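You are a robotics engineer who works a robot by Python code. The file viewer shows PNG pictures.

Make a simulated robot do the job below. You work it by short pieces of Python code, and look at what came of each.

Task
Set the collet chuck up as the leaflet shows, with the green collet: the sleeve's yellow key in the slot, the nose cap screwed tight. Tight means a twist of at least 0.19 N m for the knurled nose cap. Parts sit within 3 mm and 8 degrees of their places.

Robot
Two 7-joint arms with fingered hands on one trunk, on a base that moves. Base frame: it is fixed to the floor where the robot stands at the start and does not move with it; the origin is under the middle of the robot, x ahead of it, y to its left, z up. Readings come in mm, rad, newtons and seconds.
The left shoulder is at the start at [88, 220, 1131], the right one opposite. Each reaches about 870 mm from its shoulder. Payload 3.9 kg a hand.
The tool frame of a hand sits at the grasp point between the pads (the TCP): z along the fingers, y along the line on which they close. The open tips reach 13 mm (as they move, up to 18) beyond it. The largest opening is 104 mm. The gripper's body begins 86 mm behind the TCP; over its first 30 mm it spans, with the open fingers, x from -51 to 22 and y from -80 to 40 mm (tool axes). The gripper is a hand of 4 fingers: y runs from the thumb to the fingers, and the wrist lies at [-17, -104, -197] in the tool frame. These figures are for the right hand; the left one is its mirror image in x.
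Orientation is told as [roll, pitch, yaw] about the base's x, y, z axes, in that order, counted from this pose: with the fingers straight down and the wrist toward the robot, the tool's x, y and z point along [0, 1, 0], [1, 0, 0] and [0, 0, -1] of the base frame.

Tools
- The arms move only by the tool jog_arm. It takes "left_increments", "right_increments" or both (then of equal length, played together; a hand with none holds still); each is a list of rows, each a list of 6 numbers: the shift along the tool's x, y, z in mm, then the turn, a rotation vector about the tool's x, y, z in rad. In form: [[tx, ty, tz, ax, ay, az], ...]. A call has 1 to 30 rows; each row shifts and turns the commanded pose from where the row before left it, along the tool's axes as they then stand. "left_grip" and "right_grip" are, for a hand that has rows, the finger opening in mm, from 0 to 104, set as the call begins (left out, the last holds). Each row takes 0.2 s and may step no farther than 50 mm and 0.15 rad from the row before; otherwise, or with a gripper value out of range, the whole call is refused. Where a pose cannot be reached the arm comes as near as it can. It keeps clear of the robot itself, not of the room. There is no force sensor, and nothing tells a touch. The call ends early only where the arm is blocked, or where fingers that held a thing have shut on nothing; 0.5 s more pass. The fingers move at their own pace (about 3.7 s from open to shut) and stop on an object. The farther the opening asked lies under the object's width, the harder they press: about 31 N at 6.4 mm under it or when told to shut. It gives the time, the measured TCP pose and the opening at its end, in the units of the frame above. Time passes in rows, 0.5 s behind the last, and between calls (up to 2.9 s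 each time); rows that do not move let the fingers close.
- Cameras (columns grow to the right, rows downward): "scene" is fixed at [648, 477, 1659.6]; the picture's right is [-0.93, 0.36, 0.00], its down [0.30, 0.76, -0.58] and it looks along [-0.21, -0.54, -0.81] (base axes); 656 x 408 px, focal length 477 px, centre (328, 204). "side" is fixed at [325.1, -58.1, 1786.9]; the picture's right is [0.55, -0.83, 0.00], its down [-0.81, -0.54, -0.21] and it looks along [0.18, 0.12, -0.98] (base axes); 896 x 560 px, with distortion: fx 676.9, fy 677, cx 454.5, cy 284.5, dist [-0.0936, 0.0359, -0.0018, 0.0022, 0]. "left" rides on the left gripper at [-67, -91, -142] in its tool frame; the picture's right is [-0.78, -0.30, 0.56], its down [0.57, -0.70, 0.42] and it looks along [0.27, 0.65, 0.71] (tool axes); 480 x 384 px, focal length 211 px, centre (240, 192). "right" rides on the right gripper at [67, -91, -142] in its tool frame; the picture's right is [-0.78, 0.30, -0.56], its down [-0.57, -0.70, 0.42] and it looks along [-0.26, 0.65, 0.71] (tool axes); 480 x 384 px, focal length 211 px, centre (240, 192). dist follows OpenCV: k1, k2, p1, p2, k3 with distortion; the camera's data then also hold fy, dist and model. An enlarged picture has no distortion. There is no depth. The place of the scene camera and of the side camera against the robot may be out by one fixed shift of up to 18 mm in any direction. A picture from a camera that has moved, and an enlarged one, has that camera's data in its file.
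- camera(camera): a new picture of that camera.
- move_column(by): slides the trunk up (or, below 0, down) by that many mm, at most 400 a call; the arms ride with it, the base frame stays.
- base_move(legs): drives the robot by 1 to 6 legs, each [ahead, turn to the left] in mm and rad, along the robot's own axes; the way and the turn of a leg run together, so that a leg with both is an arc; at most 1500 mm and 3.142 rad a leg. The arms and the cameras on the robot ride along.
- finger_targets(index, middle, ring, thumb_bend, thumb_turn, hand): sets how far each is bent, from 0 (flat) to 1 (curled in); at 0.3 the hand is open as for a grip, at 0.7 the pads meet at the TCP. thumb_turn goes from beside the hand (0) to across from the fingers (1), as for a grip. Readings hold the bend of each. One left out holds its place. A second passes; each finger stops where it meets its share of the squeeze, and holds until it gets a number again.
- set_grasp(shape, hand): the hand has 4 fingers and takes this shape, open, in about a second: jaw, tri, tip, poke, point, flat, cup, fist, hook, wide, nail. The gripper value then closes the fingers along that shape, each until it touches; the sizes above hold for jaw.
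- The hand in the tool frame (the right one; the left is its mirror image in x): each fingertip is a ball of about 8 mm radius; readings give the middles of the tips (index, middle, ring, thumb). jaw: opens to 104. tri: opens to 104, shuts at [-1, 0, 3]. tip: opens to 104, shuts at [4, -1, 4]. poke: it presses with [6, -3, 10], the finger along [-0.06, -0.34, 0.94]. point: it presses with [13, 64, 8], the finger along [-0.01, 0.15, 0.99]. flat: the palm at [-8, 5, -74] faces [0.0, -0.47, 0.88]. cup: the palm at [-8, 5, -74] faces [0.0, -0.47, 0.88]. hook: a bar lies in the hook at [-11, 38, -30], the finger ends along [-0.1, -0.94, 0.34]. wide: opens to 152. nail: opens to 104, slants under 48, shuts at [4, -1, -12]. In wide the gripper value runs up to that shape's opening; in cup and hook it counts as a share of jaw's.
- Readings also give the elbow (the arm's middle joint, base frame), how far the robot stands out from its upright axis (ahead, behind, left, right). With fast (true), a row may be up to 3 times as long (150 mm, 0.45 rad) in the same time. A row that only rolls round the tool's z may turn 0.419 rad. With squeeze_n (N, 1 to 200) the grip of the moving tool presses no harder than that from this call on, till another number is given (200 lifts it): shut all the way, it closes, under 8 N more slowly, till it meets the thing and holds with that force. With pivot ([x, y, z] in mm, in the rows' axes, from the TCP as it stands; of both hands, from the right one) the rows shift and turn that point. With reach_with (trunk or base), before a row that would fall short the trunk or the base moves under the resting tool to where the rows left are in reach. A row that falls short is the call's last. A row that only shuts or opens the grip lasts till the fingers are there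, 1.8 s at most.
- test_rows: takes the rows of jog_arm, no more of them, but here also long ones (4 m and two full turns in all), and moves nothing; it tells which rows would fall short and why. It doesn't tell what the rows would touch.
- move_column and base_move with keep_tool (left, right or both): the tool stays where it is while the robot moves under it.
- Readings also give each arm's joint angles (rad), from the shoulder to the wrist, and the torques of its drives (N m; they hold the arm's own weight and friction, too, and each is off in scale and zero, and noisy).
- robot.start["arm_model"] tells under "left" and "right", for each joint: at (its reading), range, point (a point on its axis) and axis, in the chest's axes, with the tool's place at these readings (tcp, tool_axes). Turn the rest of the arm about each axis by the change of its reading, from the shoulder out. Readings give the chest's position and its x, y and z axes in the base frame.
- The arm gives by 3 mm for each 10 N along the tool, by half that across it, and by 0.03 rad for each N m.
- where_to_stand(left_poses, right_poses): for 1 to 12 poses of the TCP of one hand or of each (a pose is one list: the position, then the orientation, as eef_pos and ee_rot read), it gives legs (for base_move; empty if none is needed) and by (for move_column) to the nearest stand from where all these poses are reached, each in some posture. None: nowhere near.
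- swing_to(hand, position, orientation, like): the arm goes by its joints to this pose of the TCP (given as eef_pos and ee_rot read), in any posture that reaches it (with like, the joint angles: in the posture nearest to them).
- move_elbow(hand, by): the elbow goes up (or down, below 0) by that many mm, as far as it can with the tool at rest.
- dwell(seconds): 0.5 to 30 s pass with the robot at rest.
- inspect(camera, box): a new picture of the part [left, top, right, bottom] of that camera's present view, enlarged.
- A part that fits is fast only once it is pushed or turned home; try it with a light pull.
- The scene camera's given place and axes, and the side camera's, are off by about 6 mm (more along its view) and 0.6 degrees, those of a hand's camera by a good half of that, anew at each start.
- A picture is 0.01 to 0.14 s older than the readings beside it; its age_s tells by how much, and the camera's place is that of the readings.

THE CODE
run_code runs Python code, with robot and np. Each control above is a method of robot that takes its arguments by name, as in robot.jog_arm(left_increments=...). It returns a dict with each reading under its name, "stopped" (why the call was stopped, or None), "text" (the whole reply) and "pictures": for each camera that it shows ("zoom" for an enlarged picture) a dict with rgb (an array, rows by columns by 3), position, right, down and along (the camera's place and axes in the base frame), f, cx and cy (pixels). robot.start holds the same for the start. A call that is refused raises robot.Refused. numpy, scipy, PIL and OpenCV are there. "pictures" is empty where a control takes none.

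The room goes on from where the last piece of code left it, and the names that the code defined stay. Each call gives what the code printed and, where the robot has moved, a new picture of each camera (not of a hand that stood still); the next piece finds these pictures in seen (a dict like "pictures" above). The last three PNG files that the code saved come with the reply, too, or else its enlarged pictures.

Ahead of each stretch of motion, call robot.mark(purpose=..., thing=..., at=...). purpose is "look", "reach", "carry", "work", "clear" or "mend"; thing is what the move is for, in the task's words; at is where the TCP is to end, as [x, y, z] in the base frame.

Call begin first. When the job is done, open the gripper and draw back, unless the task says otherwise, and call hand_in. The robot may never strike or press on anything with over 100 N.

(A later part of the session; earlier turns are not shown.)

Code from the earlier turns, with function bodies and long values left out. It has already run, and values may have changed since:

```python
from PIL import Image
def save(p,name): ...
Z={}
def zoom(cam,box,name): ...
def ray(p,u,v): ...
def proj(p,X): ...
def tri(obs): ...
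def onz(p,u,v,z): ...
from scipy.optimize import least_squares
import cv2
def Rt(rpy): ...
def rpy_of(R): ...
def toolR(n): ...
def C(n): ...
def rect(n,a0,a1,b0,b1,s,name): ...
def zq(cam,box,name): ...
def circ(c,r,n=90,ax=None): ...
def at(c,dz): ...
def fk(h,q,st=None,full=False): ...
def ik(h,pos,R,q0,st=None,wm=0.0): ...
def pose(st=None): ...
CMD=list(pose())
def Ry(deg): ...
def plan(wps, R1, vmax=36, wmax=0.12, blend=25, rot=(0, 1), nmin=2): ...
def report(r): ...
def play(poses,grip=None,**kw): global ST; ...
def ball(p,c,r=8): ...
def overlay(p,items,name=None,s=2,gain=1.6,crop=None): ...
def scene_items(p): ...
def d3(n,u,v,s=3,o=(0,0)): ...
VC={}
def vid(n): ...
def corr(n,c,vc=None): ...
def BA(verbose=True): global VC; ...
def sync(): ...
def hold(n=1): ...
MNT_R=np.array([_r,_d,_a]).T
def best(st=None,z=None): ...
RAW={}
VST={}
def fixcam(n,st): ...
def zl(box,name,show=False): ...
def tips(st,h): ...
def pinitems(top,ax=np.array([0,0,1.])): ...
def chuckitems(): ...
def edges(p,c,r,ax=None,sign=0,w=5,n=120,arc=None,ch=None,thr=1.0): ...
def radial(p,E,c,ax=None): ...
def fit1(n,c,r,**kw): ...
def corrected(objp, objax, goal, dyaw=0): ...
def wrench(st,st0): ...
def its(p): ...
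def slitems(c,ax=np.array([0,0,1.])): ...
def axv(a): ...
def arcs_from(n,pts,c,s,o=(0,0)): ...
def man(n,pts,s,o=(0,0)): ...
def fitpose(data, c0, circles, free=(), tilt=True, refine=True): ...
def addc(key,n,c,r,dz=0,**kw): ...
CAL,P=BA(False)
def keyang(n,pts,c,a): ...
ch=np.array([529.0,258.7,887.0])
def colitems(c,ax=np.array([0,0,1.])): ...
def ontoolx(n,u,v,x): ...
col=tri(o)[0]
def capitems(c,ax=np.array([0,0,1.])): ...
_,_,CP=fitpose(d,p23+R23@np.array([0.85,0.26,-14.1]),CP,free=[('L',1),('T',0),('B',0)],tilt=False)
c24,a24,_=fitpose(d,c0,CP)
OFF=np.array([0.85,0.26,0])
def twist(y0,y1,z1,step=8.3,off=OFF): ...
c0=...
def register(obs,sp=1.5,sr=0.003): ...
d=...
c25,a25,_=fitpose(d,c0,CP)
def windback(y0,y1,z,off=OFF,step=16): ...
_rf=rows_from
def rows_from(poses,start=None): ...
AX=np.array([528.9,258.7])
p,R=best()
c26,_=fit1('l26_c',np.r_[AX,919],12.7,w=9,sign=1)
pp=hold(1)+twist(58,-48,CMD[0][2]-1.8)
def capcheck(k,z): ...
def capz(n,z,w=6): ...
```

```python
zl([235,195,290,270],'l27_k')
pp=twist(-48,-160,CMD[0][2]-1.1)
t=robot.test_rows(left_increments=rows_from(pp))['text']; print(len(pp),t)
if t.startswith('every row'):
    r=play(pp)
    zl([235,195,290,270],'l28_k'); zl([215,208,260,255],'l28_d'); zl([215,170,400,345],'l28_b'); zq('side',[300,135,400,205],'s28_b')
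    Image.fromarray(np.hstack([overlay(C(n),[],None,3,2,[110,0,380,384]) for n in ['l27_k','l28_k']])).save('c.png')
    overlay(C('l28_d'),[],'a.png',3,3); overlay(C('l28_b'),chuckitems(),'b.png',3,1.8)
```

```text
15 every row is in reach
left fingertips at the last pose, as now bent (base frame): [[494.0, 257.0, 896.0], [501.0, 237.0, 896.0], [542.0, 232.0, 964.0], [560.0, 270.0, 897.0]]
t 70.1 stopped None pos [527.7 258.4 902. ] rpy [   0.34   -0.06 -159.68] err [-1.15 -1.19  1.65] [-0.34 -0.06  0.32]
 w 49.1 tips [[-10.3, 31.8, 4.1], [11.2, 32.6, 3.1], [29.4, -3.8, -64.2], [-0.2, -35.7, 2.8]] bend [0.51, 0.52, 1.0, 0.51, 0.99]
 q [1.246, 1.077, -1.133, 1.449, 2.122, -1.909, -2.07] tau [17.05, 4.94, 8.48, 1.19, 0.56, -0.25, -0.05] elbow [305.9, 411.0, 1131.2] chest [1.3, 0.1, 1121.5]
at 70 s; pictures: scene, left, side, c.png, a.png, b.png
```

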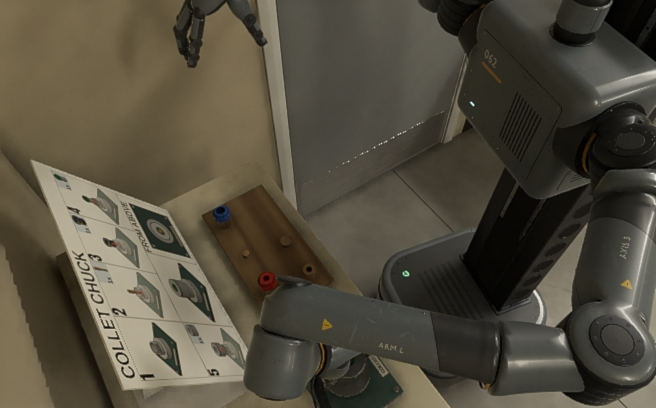

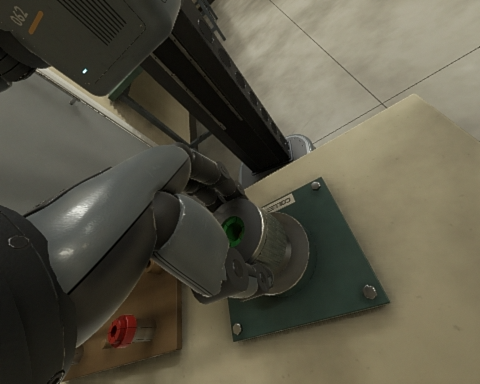

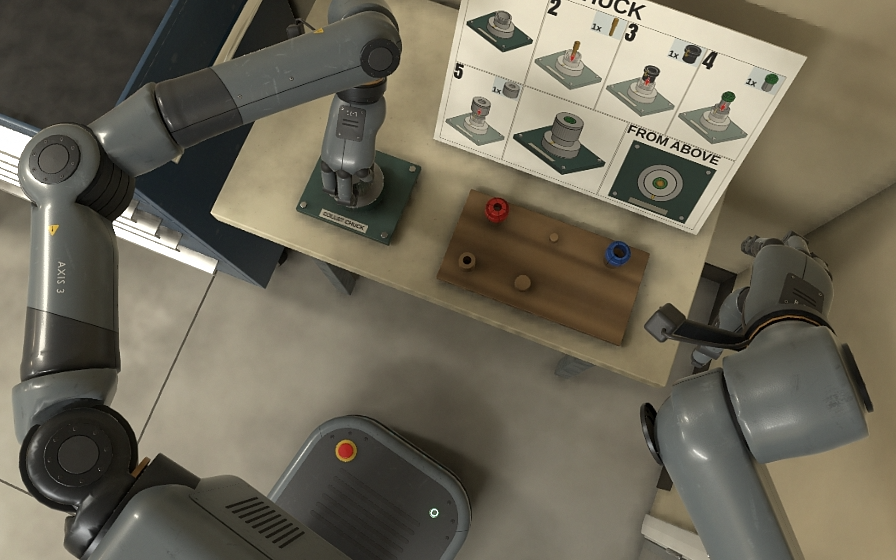

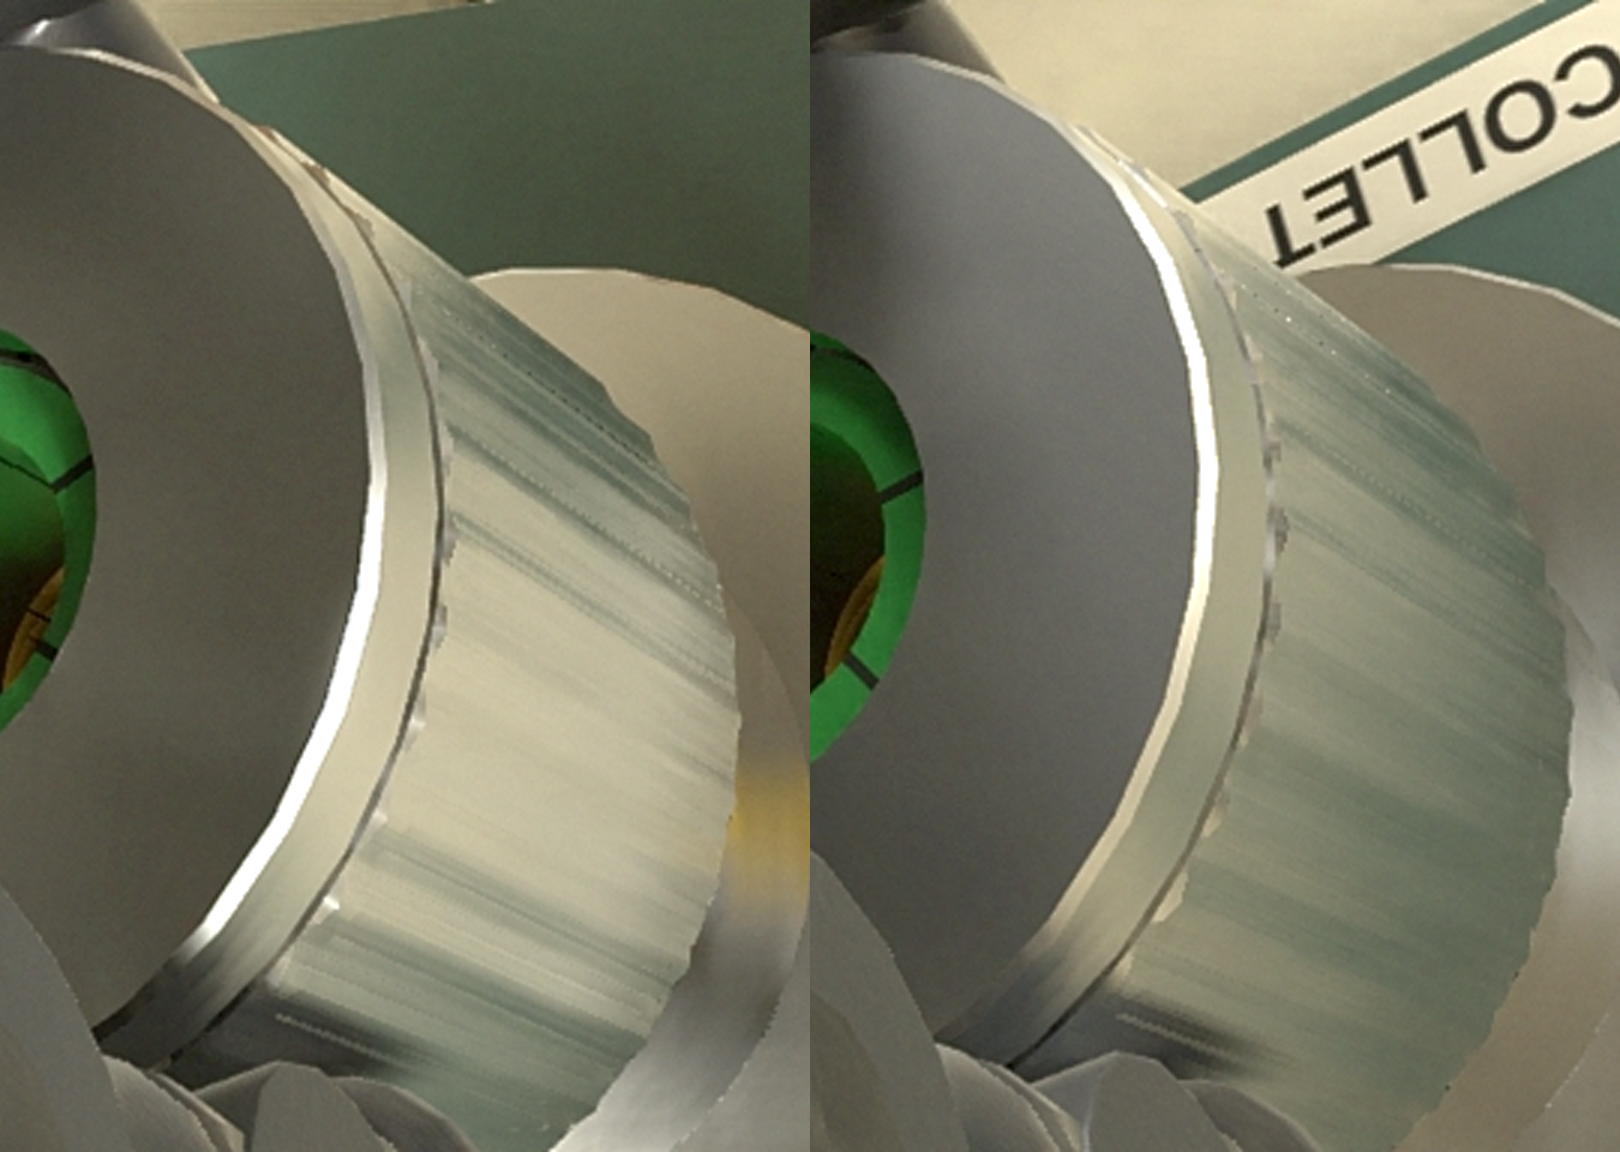

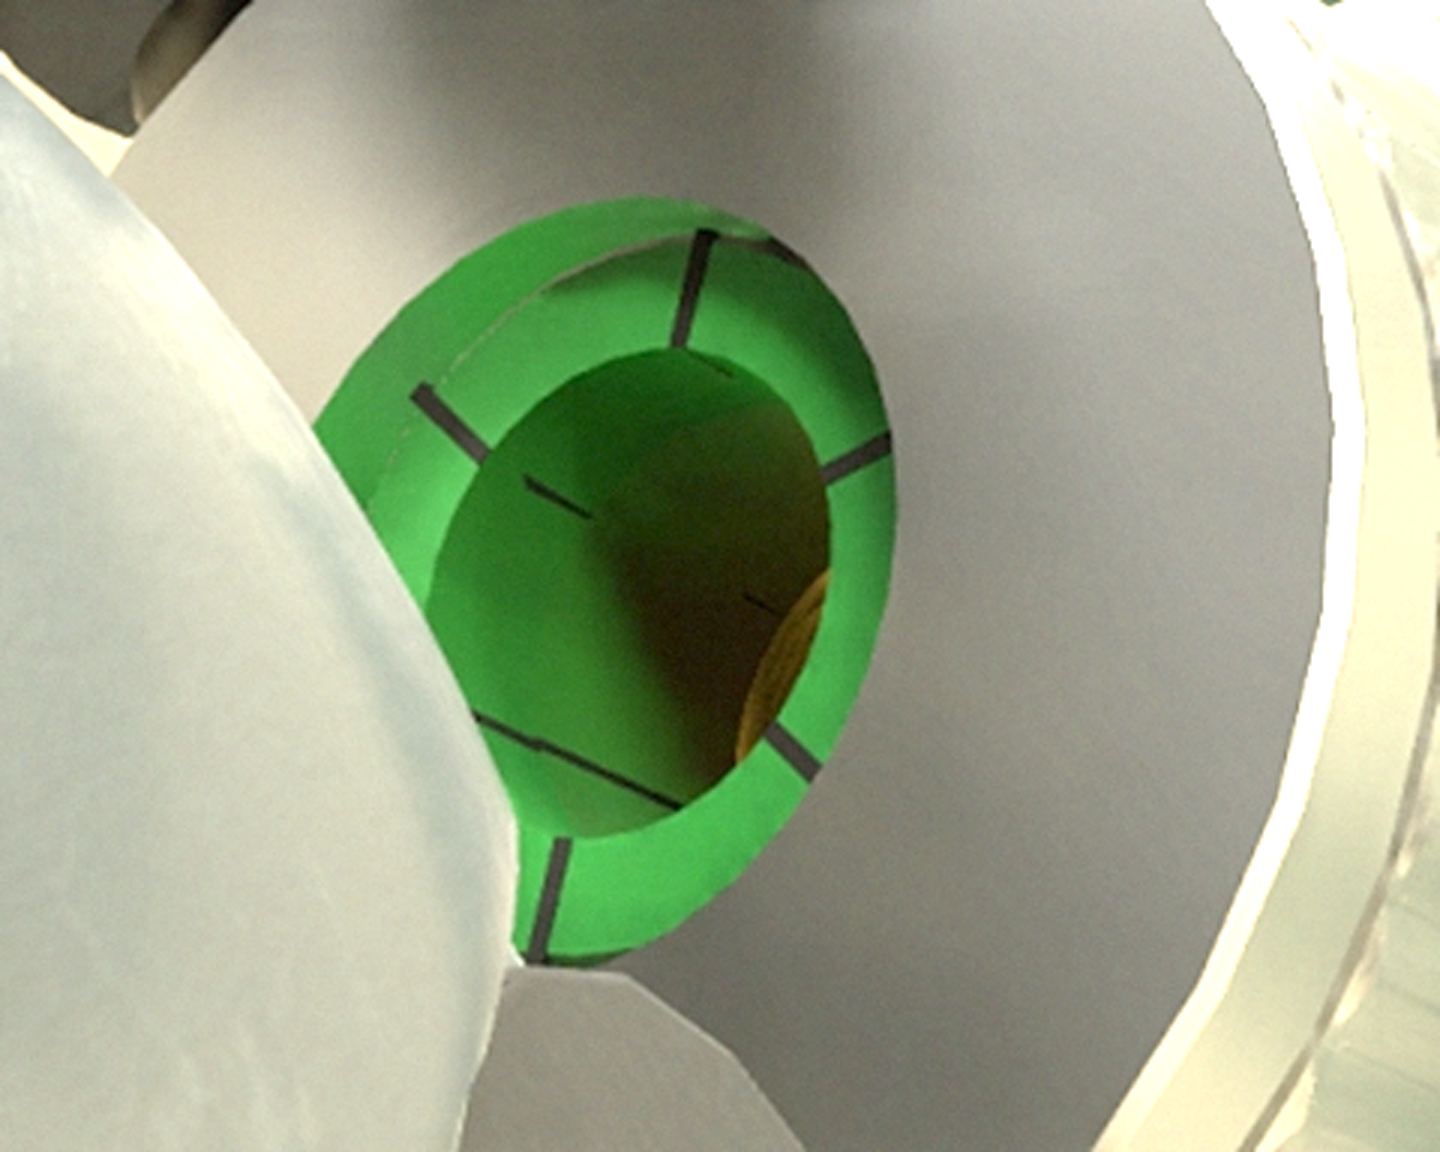

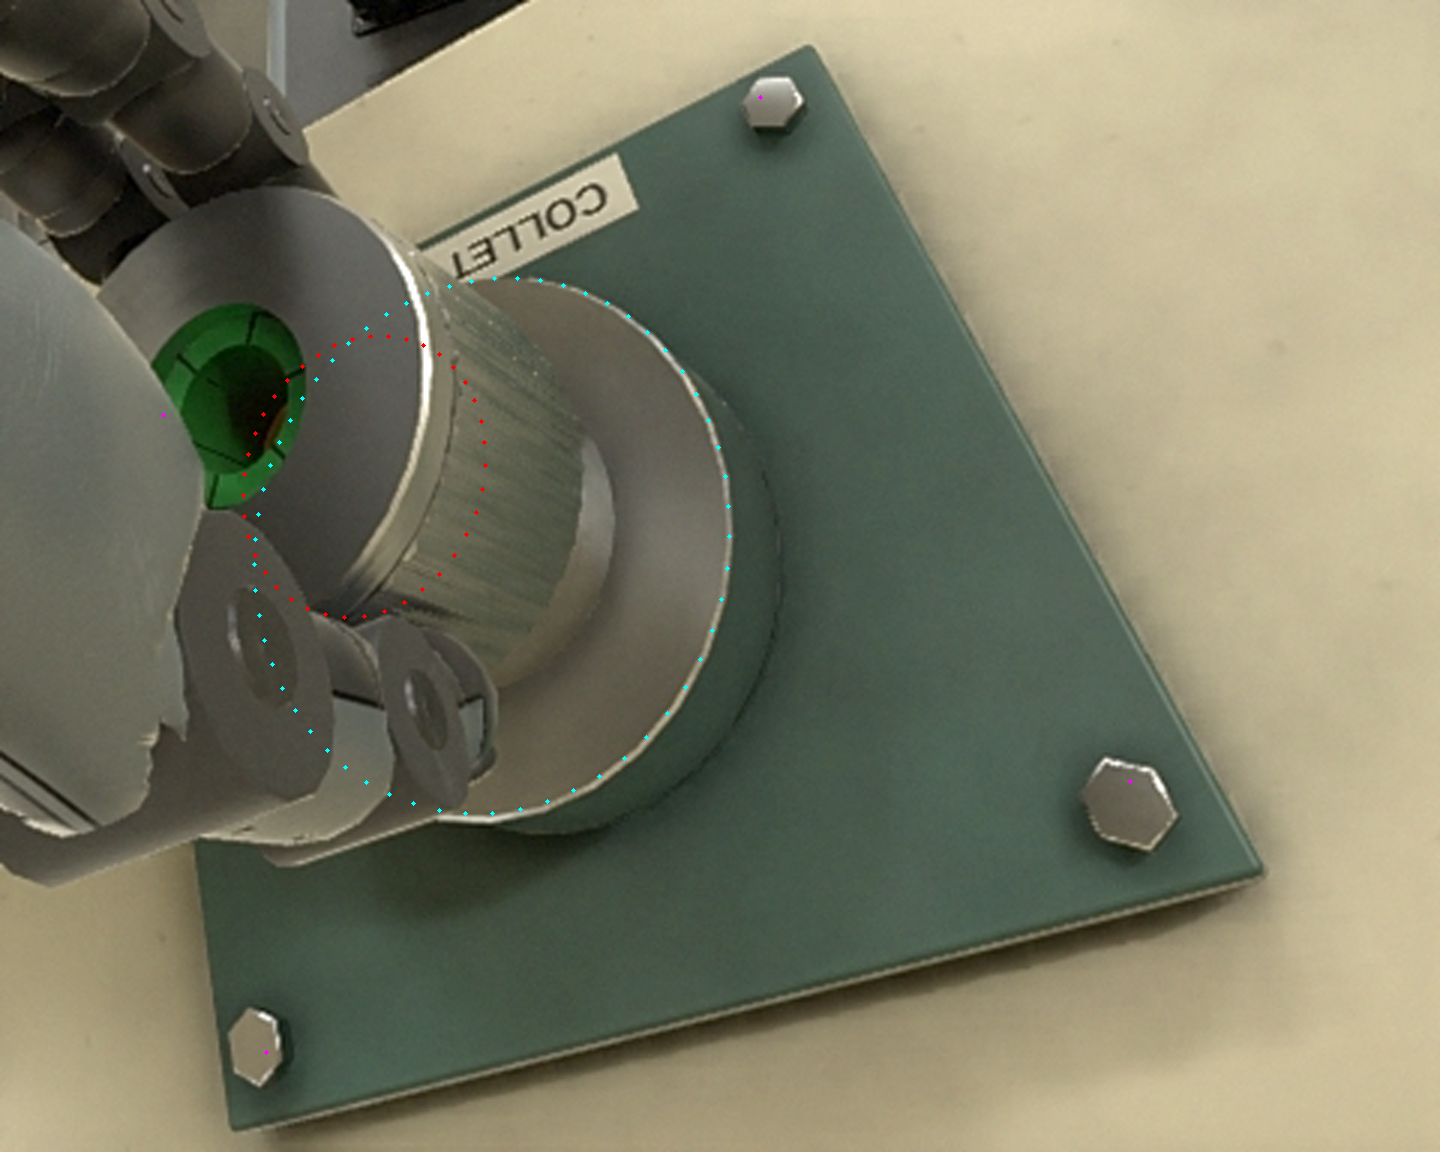

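```python
register([d3('l28_b',772,101)+('bolt_nl',),d3('l28_b',1128,803)+('bolt_fl',),d3('l28_b',254,1046)+('bolt_fr',)])
def onaxis(n,c):
    o,dd=ray(C(n),*proj(C(n),c)); t=((ch[:2]-o[:2])@dd[:2])/(dd[:2]@dd[:2]); return o+t*dd
def manfit(n,pts,z,r):
    p=C(n); E=man('',pts,3); s=least_squares(lambda x: radial(p,E,np.r_[x,z])-r,AX); return np.r_[s.x,z]
a=manfit('l25_d',[(333,492),(480,287),(675,219),(830,278),(929,520),(850,785),(620,982)],919,12.75); b=manfit('l28_d',[(315,425),(460,260),(645,197),(800,255),(897,500),(830,755),(590,965)],918,12.75)
a,_=fit1('l25_d',a,12.75,w=3,sign=1,ch=[1,-1,1]); b,_=fit1('l28_d',b,12.75,w=3,sign=1,ch=[1,-1,1]); print(onaxis('l25_d',a),onaxis('l28_d',b))
fit1('l28_d',onz(C('l28_d'),210,197,915.8),8,w=5)
for n in ['s25_b','s27_b','s28_b']:
    p=C(n); E=edges(p,np.r_[AX,919],27.9,sign=1,w=6,n=360,arc=[(222,243)]); print(n,len(E),np.median(radial(p,E,np.r_[AX,919])))
Image.fromarray(np.hstack([overlay(C(n),[circ(np.r_[AX,919],27.9,120)],None,4,2,[460,300,600,500]) for n in ['s25_b','s27_b','s28_b']])).save('c.png')
```

```text
l28 [-0.55 -0.38 -0.89] [0.13 0.1  1.25] [-0.34  0.09 -0.05 -0.75  0.37  0.88]
l25_d [529.13 258.63 919.  ] 12.78 88 0.022
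l28_d [528.93 258.16 918.  ] 12.78 77 0.014
[529.12 258.63 918.99] [529.18 258.59 918.57]
l28_d [528.77 259.08 915.8 ] 8.01 105 0.02
s25_b 19 27.579144550351646
s27_b 22 27.64528454078507
s28_b 19 27.852453024377276
at 70 s; pictures: c.png
```

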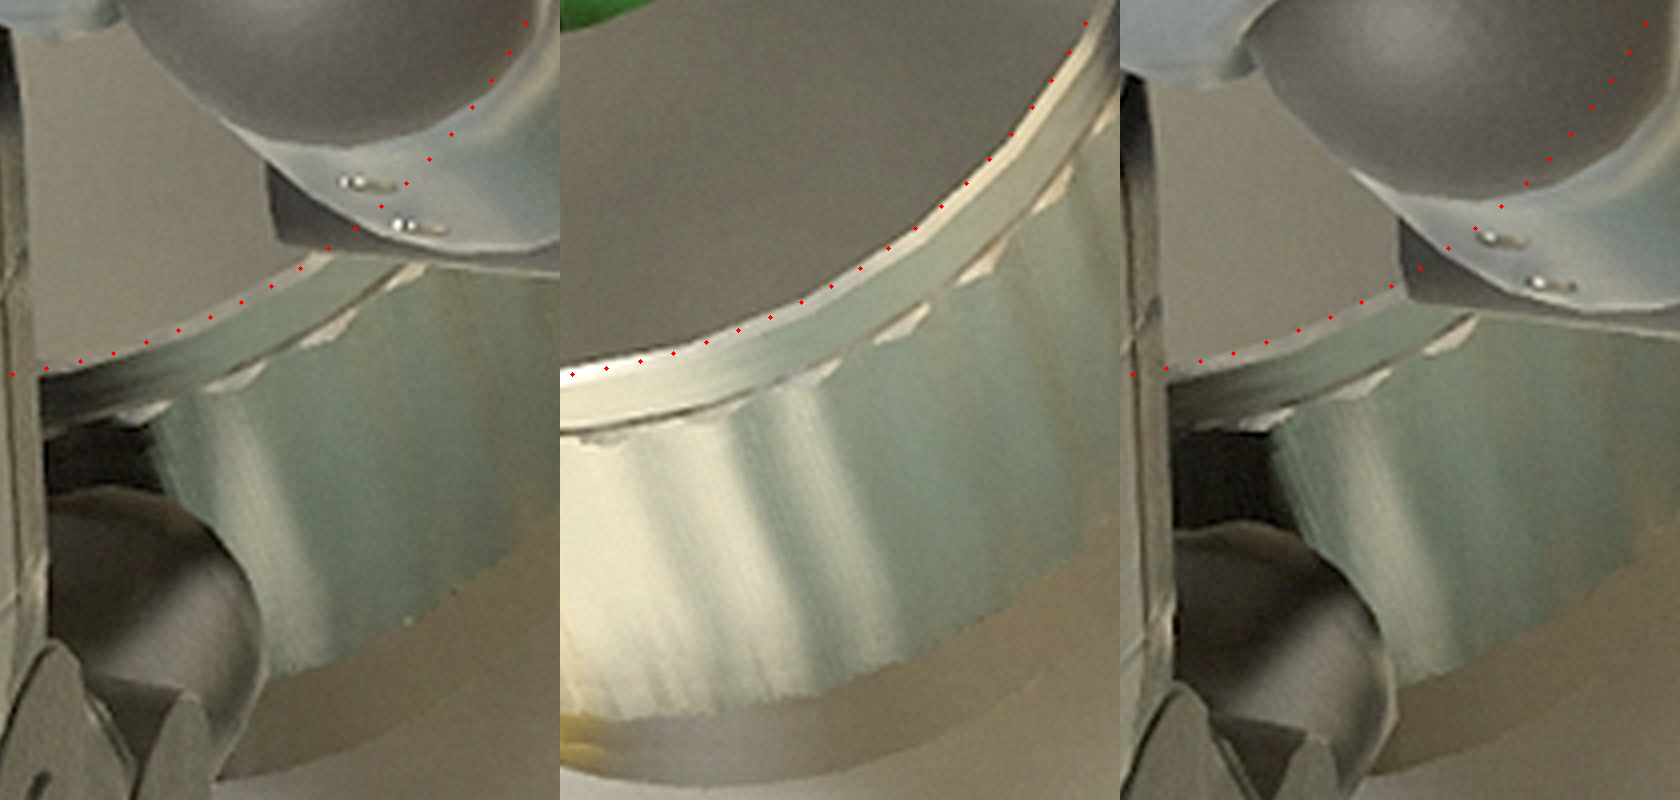

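```python
zq('side',[285,130,435,245],'s28_p')
a=Z['s_chuck']['rgb'].astype(float).mean(2); b=Z['s28_p']['rgb'].astype(float).mean(2)
Image.fromarray(np.clip(np.dstack([a,b,b])*1.6,0,255).astype(np.uint8)).save('a.png')
for (u,v) in [(569,513),(174,365),(706,193)]:
    m=cv2.matchTemplate(b[v-28:v+28,u-28:u+28].astype(np.float32),a[v-20:v+20,u-20:u+20].astype(np.float32),cv2.TM_CCOEFF_NORMED); print(np.array(np.unravel_index(m.argmax(),m.shape))-8,m.max())
for v,obs in [('l25',[d3('l25_b',780,109)+('bolt_nl',),d3('l25_b',1119,809)+('bolt_fl',),d3('l25_b',260,1031)+('bolt_fr',)]),('l28',[d3('l28_b',772,101)+('bolt_nl',),d3('l28_b',1128,803)+('bolt_fl',),d3('l28_b',254,1046)+('bolt_fr',)])]:
    register(obs,2,0.01); st=VST[v][0]
    z=RAW[v+'_b']; Rc_=np.array([z['right'],z['down'],z['along']]).T@MNT_R.T
    print('read',np.degrees(st['left_ee_rot']),'fk',np.degrees(rpy_of(fk('left',st['left_joint angles'],st)[1])),'cam',np.degrees(rpy_of(Rc_)),st['robot x, y, heading'],st['chest axes'],z['age_s'])
```

```text
[0 0] 0.952059
[0 0] 0.9957402
[0 0] 0.9487374
l25 [-1.28  0.38 -0.51] [ 0.14 -0.05  0.68] [ 0.14 -0.03 -0.12 -0.1   0.03  0.14]
read [   0.63    0.06 -157.96] fk [   0.57    0.18 -157.99] cam [   0.56    0.17 -157.86] [1.9, -3.6, 0.0] [[1.0, -0.0001, 0.0001], [0.0001, 1.0, 0.0005], [-0.0001, -0.0005, 1.0]] 0.115
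l28 [-0.62 -0.51 -0.95] [ 0.2  -0.04  1.44] [ 0.14 -0.03 -0.15 -0.14  0.07  0.21]
read [   0.34   -0.06 -159.68] fk [   0.38   -0.08 -159.62] cam [   0.44   -0.01 -159.73] [1.9, -3.6, 0.0] [[1.0, 0.0, -0.0006], [0.0, 1.0, 0.0], [0.0006, 0.0, 1.0]] 0.103
at 70 s; pictures: a.png
```

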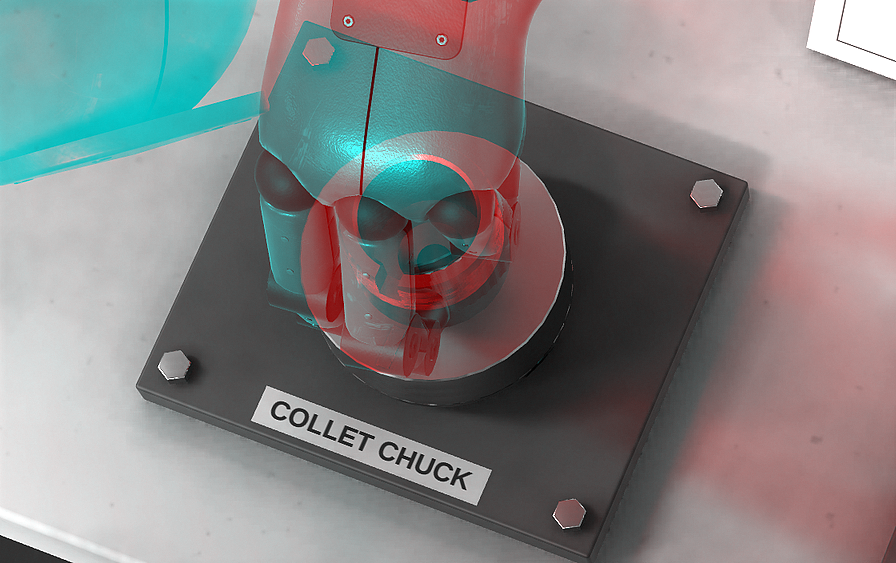

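```python
zl([215,170,400,345],'l28_e')
a=Z['l28_b']['rgb'].astype(np.float32).mean(2); b=Z['l28_e']['rgb'].astype(np.float32).mean(2)
for (u,v) in [(257,34),(376,267),(85,348)]:
    print(cv2.phaseCorrelate(a[v-30:v+30,u-30:u+30].copy(),b[v-30:v+30,u-30:u+30].copy()))
def unwrap(n,c,a0,a1,r=29.0,h0=-3,h1=42,s=10,sh=6):
    A,Hh=np.meshgrid(np.radians(np.arange(a0,a1,1/s)),np.arange(h0,h1,1/sh))
    X=np.dstack([c[0]+r*np.cos(A),c[1]+r*np.sin(A),c[2]-Hh]); uv=proj(C(n),X).astype(np.float32)
    im=cv2.remap(Z[n]['rgb'].astype(np.float32).mean(2),uv[...,0],uv[...,1],cv2.INTER_CUBIC)
    return np.clip(128+450*(im/(cv2.GaussianBlur(im,(0,0),30)+3)-1),0,255).astype(np.uint8)
c27,_=fit1('l27_c',onz(C('l27_c'),166,188,918.6),12.75,w=5,sign=1,ch=[1,-1,1])
c28,_=fit1('l28_d',onz(C('l28_d'),192,193,918.3),12.75,w=7,sign=1,ch=[1,-1,1])
Image.fromarray(np.vstack([unwrap('l27_k',c27,-48+200,-48+300),unwrap('l28_k',c28,-158.5+200,-158.5+300)])).save('a.png')
Image.fromarray(np.vstack([unwrap('l25_c',np.r_[AX,919],42,142),unwrap('l28_k',c28,42,142)])).save('b.png')
Image.fromarray(np.vstack([unwrap(n,np.r_[AX,919],210,290) for n in ['s25_b','s27_b','s28_b']])).save('c.png')
```

```text
((-0.040883535792598735, -0.035135759456675686), 0.9810389131969875)
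((0.03704622697853566, 0.024968184565803853), 0.9992660850948758)
((0.02580596962787496, -0.014401032530741986), 0.9830714800622729)
l27_c [529.27 258.54 918.6 ] 12.82 88 0.01
l28_d [528.97 258.31 918.3 ] 12.72 77 0.014
at 70 s; pictures: a.png, b.png, c.png
```

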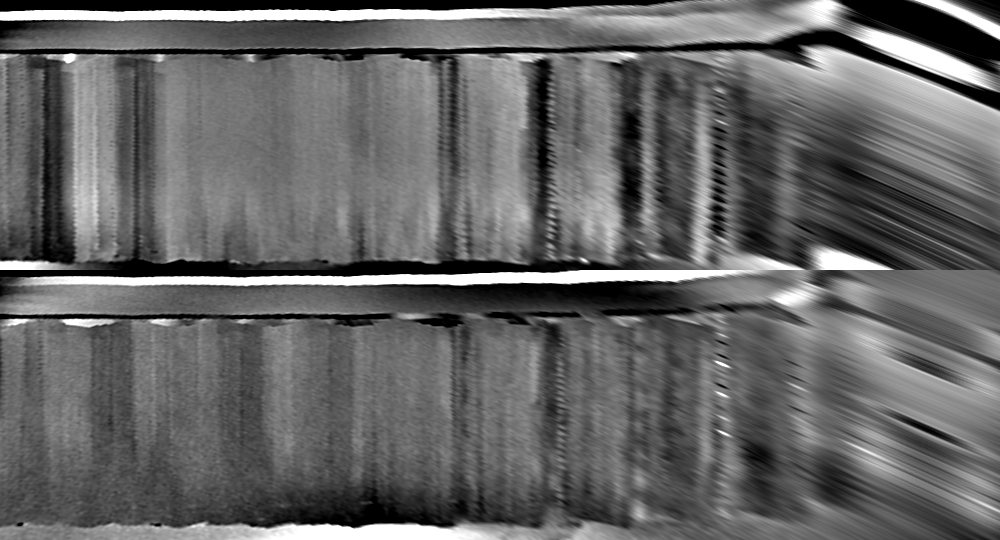

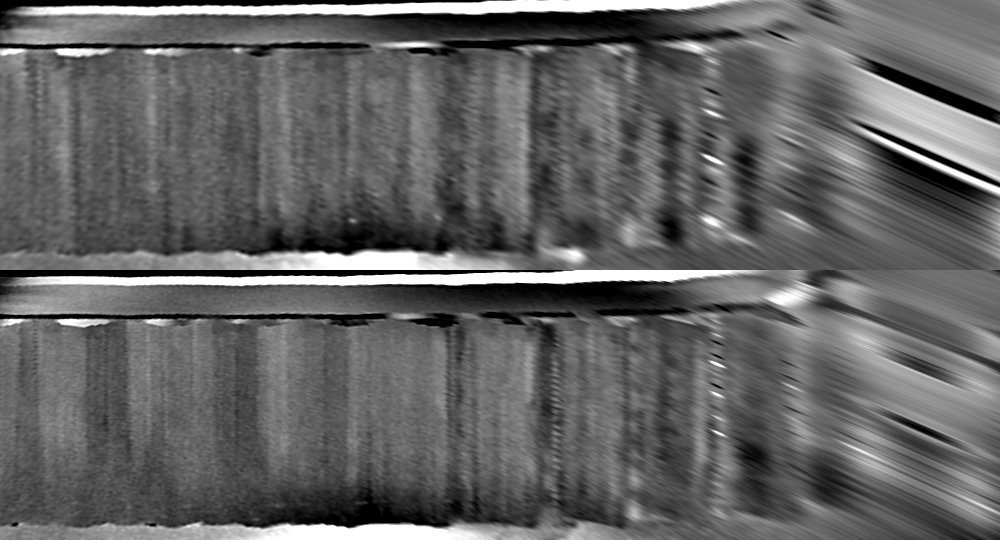

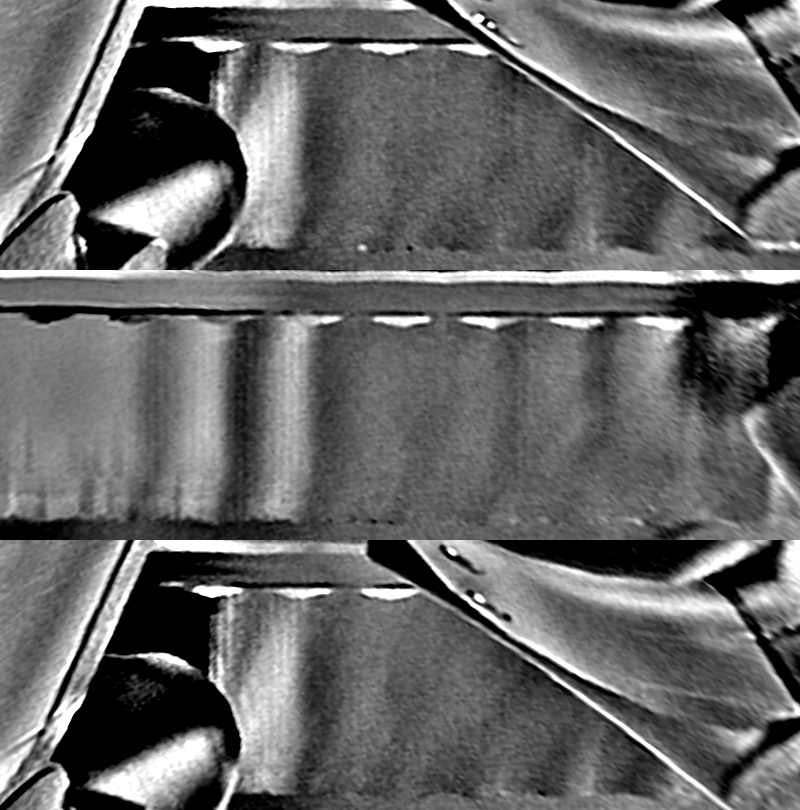

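```python
pp=twist(-160,-173.5,CMD[0][2],step=7)
t=robot.test_rows(left_increments=rows_from(pp))['text']; print(len(pp),t)
if t.startswith('every row'):
    r=play(pp)
    zl([235,195,290,270],'l29_k'); zl([215,208,260,255],'l29_d'); zl([215,150,420,365],'l29_b'); zq('side',[300,135,400,205],'s29_b')
    Image.fromarray(np.hstack([overlay(C(n),[],None,3,2,[110,0,380,384]) for n in ['l28_k','l29_k']])).save('a.png')
    overlay(C('l29_b'),chuckitems(),'b.png',3,1.8)
    Image.fromarray(np.vstack([unwrap(n,np.r_[AX,919],190,290) for n in ['s28_b','s29_b']])).save('c.png')
```

```text
3 every row is in reach
left fingertips at the last pose, as now bent (base frame): [[495.0, 265.0, 896.0], [497.0, 244.0, 896.0], [535.0, 229.0, 964.0], [563.0, 264.0, 897.0]]
t 71.1 stopped None pos [528.7 257.3 901.3] rpy [   0.29    0.06 -173.43] err [-0.36 -2.27  0.95] [-0.28 -0.09  0.07]
 w 49.1 tips [[-10.3, 31.8, 4.1], [11.2, 32.6, 3.1], [29.4, -3.8, -64.2], [-0.8, -34.4, 3.8]] bend [0.51, 0.51, 1.0, 0.51, 1.0]
 q [1.349, 1.051, -1.285, 1.454, 2.105, -1.937, -2.283] tau [17.42, 3.99, 8.78, 0.63, 0.63, -0.33, -0.15] elbow [316.8, 400.5, 1150.9] chest [1.2, 0.1, 1124.8]
at 71 s; pictures: scene, left, side, a.png, b.png, c.png
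```

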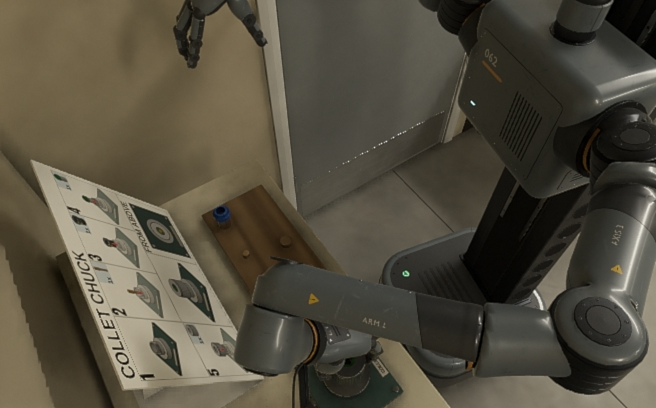

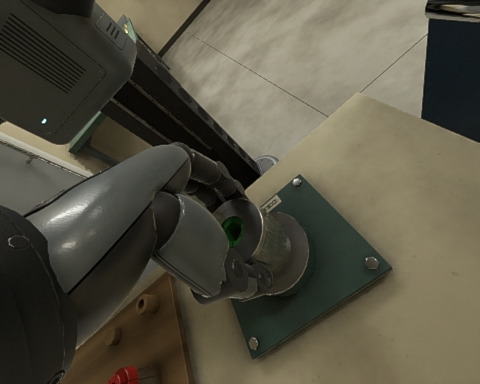

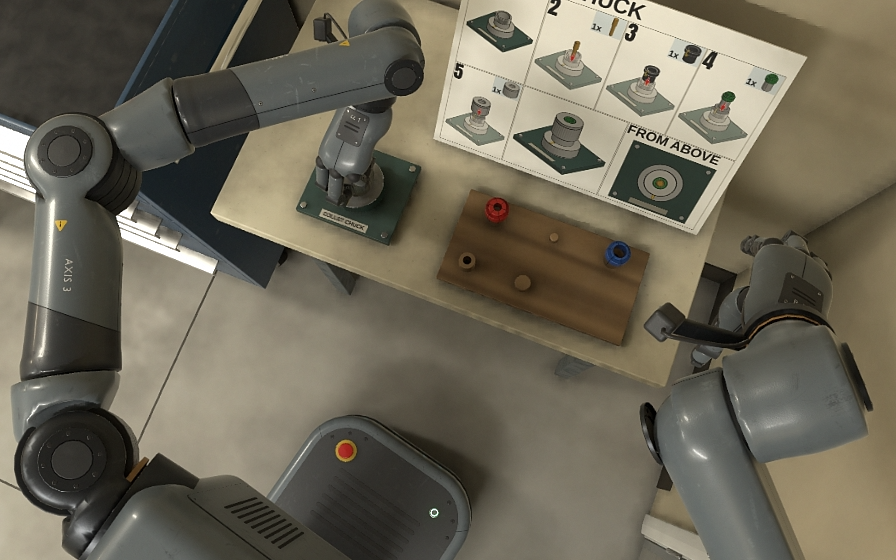

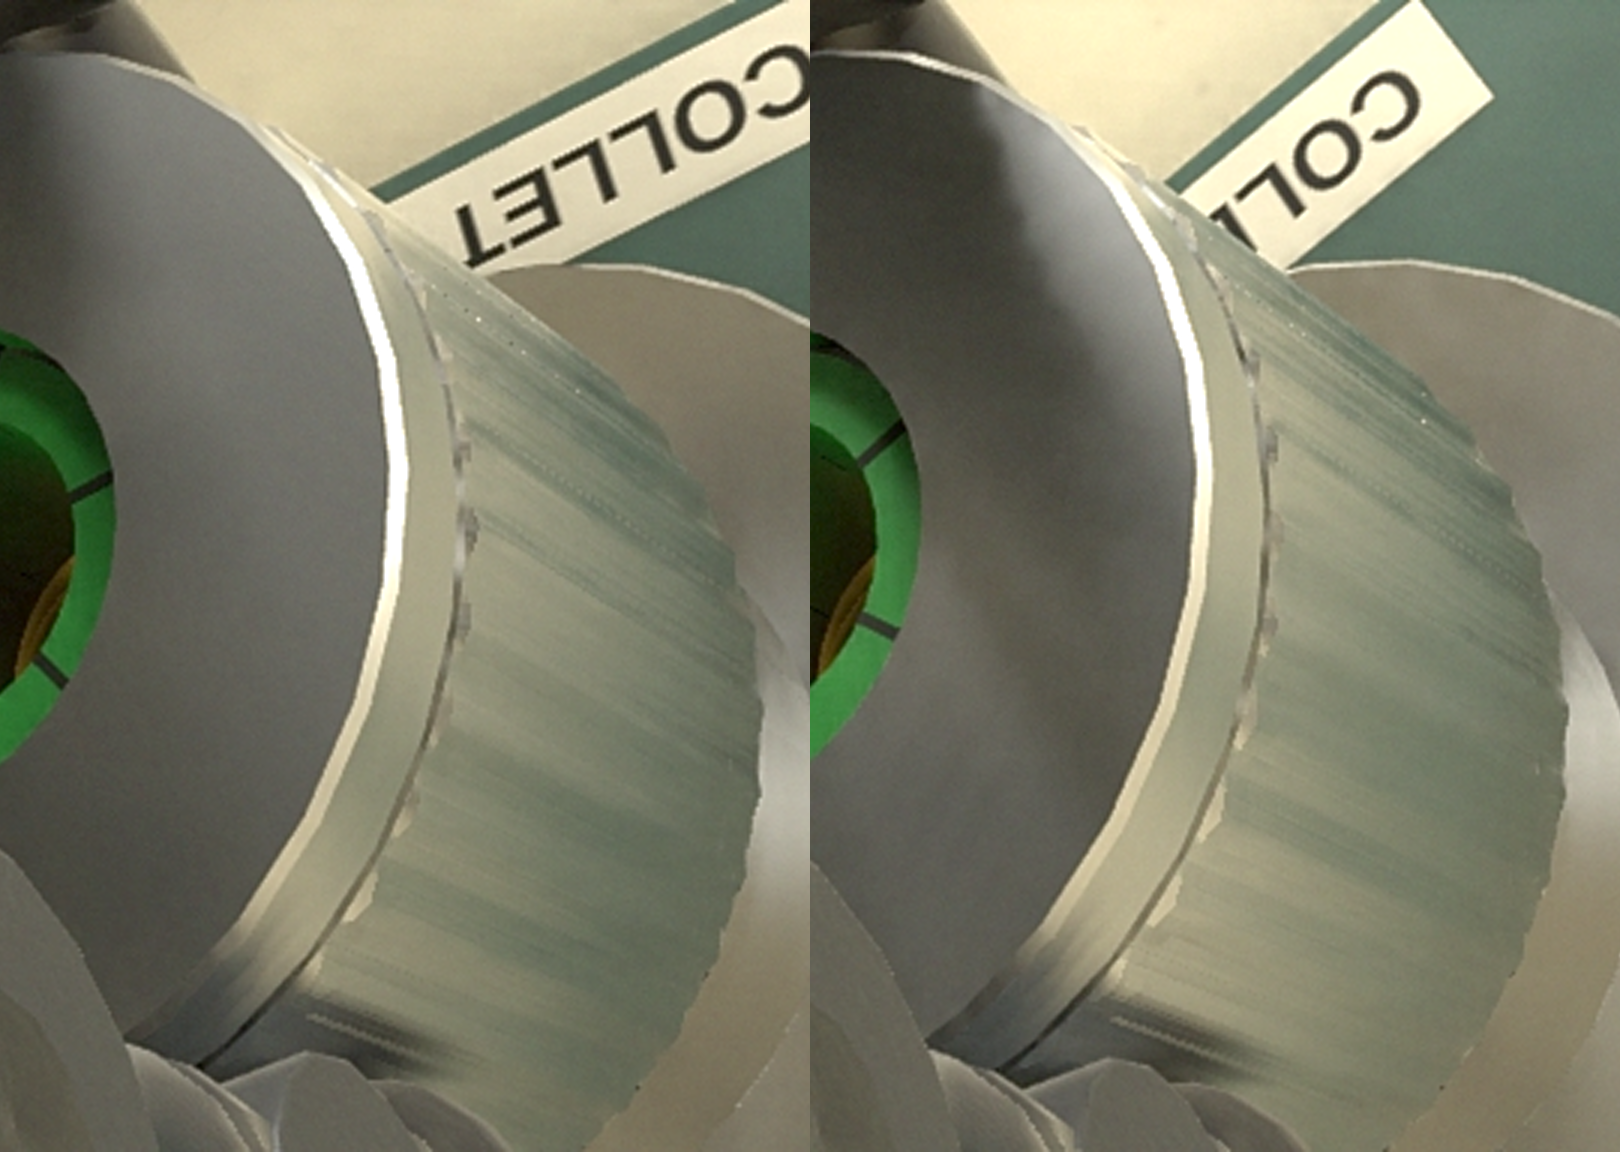

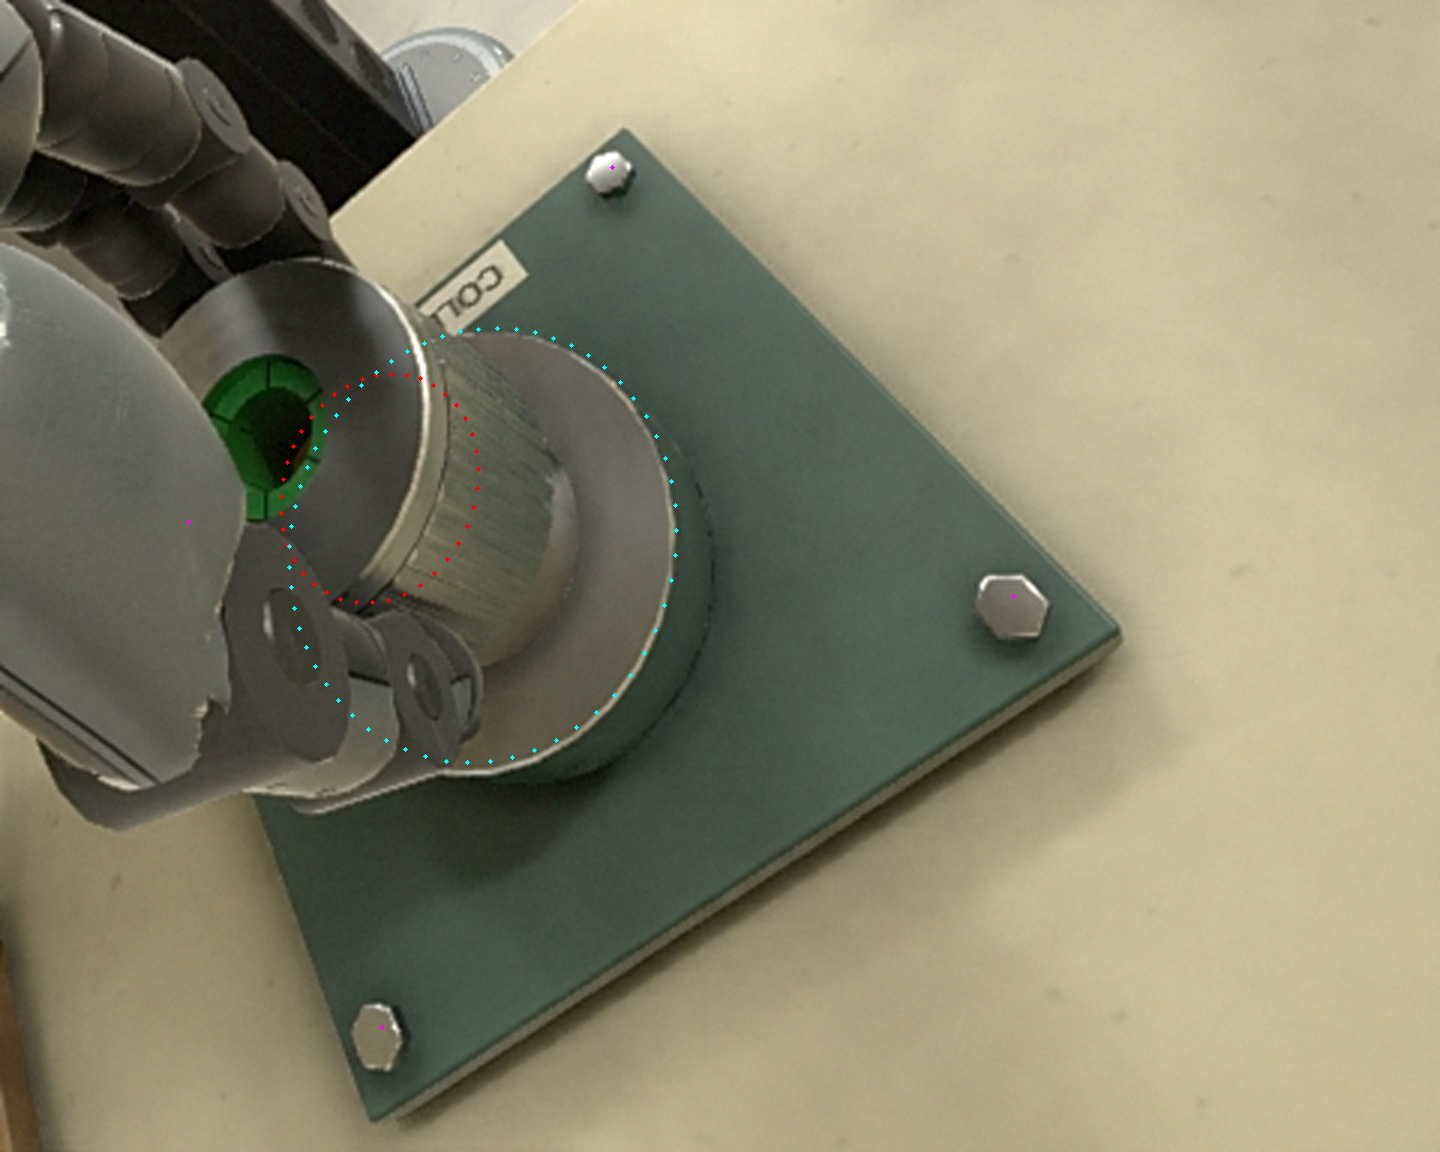

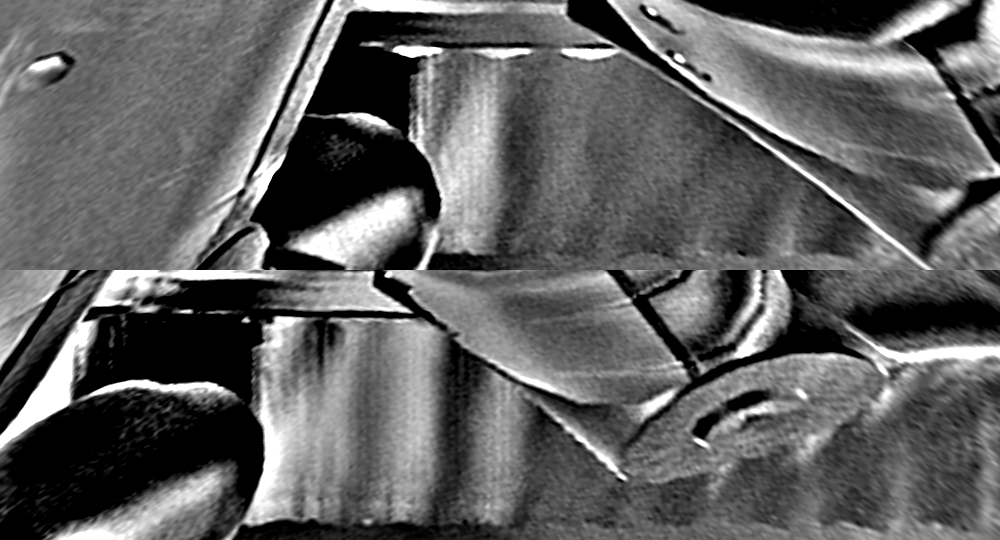

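```python
AX=np.array([529.0,258.7])
r=play(windback(-173.5,56,CMD[0][2]+2.5),grip=70)
r=play(hold(1),grip=44,squeeze_n=14)
zl([235,195,290,270],'l30_k'); zl([215,208,260,255],'l30_d')
r=play(twist(56,-47.5,CMD[0][2]-1.2))
zl([235,195,290,270],'l31_k'); capcheck(31,918); capz('s31_b',918); fit1('s31_b',col,8,w=6,sign=1)
Image.fromarray(np.hstack([overlay(C(n),[],None,3,2,[110,0,380,384]) for n in ['l30_k','l31_k']])).save('a.png')
```

```text
t 75.7 stopped None pos [529.8 256.6 903.4] rpy [-0.17 -0.06 56.09] err [ 0.24 -1.41  0.55] [-0.05 -0.17  0.09]
 w 69.7 tips [[-10.6, 42.9, 3.9], [10.2, 42.6, 3.7], [30.3, -7.0, -54.5], [0.2, -44.0, 3.1]] bend [0.43, 0.43, 0.95, 0.43, 0.99]
 q [1.293, 1.363, -1.445, 2.265, 0.976, -1.665, 2.211] tau [14.66, 4.7, 9.7, -0.2, -1.45, -0.28, -0.04] elbow [249.6, 459.7, 1167.5] chest [0.3, -0.8, 1122.9]
t 76.8 stopped None pos [529.8 256.8 903. ] rpy [-0.06  0.11 55.86] err [ 0.24 -1.21  0.15] [-0.13  0.02 -0.14]
 w 50.9 tips [[-10.0, 34.1, 4.3], [10.8, 34.5, 4.2], [30.2, -7.1, -58.3], [0.2, -32.6, 3.4]] bend [0.5, 0.5, 0.98, 0.51, 1.0]
 q [1.293, 1.361, -1.445, 2.264, 0.977, -1.665, 2.206] tau [14.23, 4.72, 9.78, -0.33, -1.62, -0.29, 0.0] elbow [251.6, 458.2, 1166.1] chest [0.2, -0.5, 1122.9]
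t 80.0 stopped None pos [529.6 258.2 902.3] rpy [  0.17   0.   -47.61] err [ 1.4  -0.12  0.65] [ 0.12 -0.13 -0.11]
 w 49.6 tips [[-10.0, 31.7, 3.8], [11.1, 32.9, 3.9], [29.9, -3.9, -63.6], [0.3, -34.5, 3.7]] bend [0.51, 0.51, 1.0, 0.51, 1.0]
 q [1.286, 1.702, -1.435, 2.162, 1.785, -0.635, -0.18] tau [11.46, 3.0, 9.46, 1.36, 0.18, 0.73, 0.1] elbow [167.3, 492.5, 1203.4] chest [0.1, 0.4, 1121.3]
s31_b [529.32 258.59 918.  ] 12.72 87 0.022
cap top [529.3  258.5  918.21]
s31_b [528.67 258.7  915.79] 8.01 116 0.022
at 80 s; pictures: scene, left, side, b.png, c.png, a.png
```

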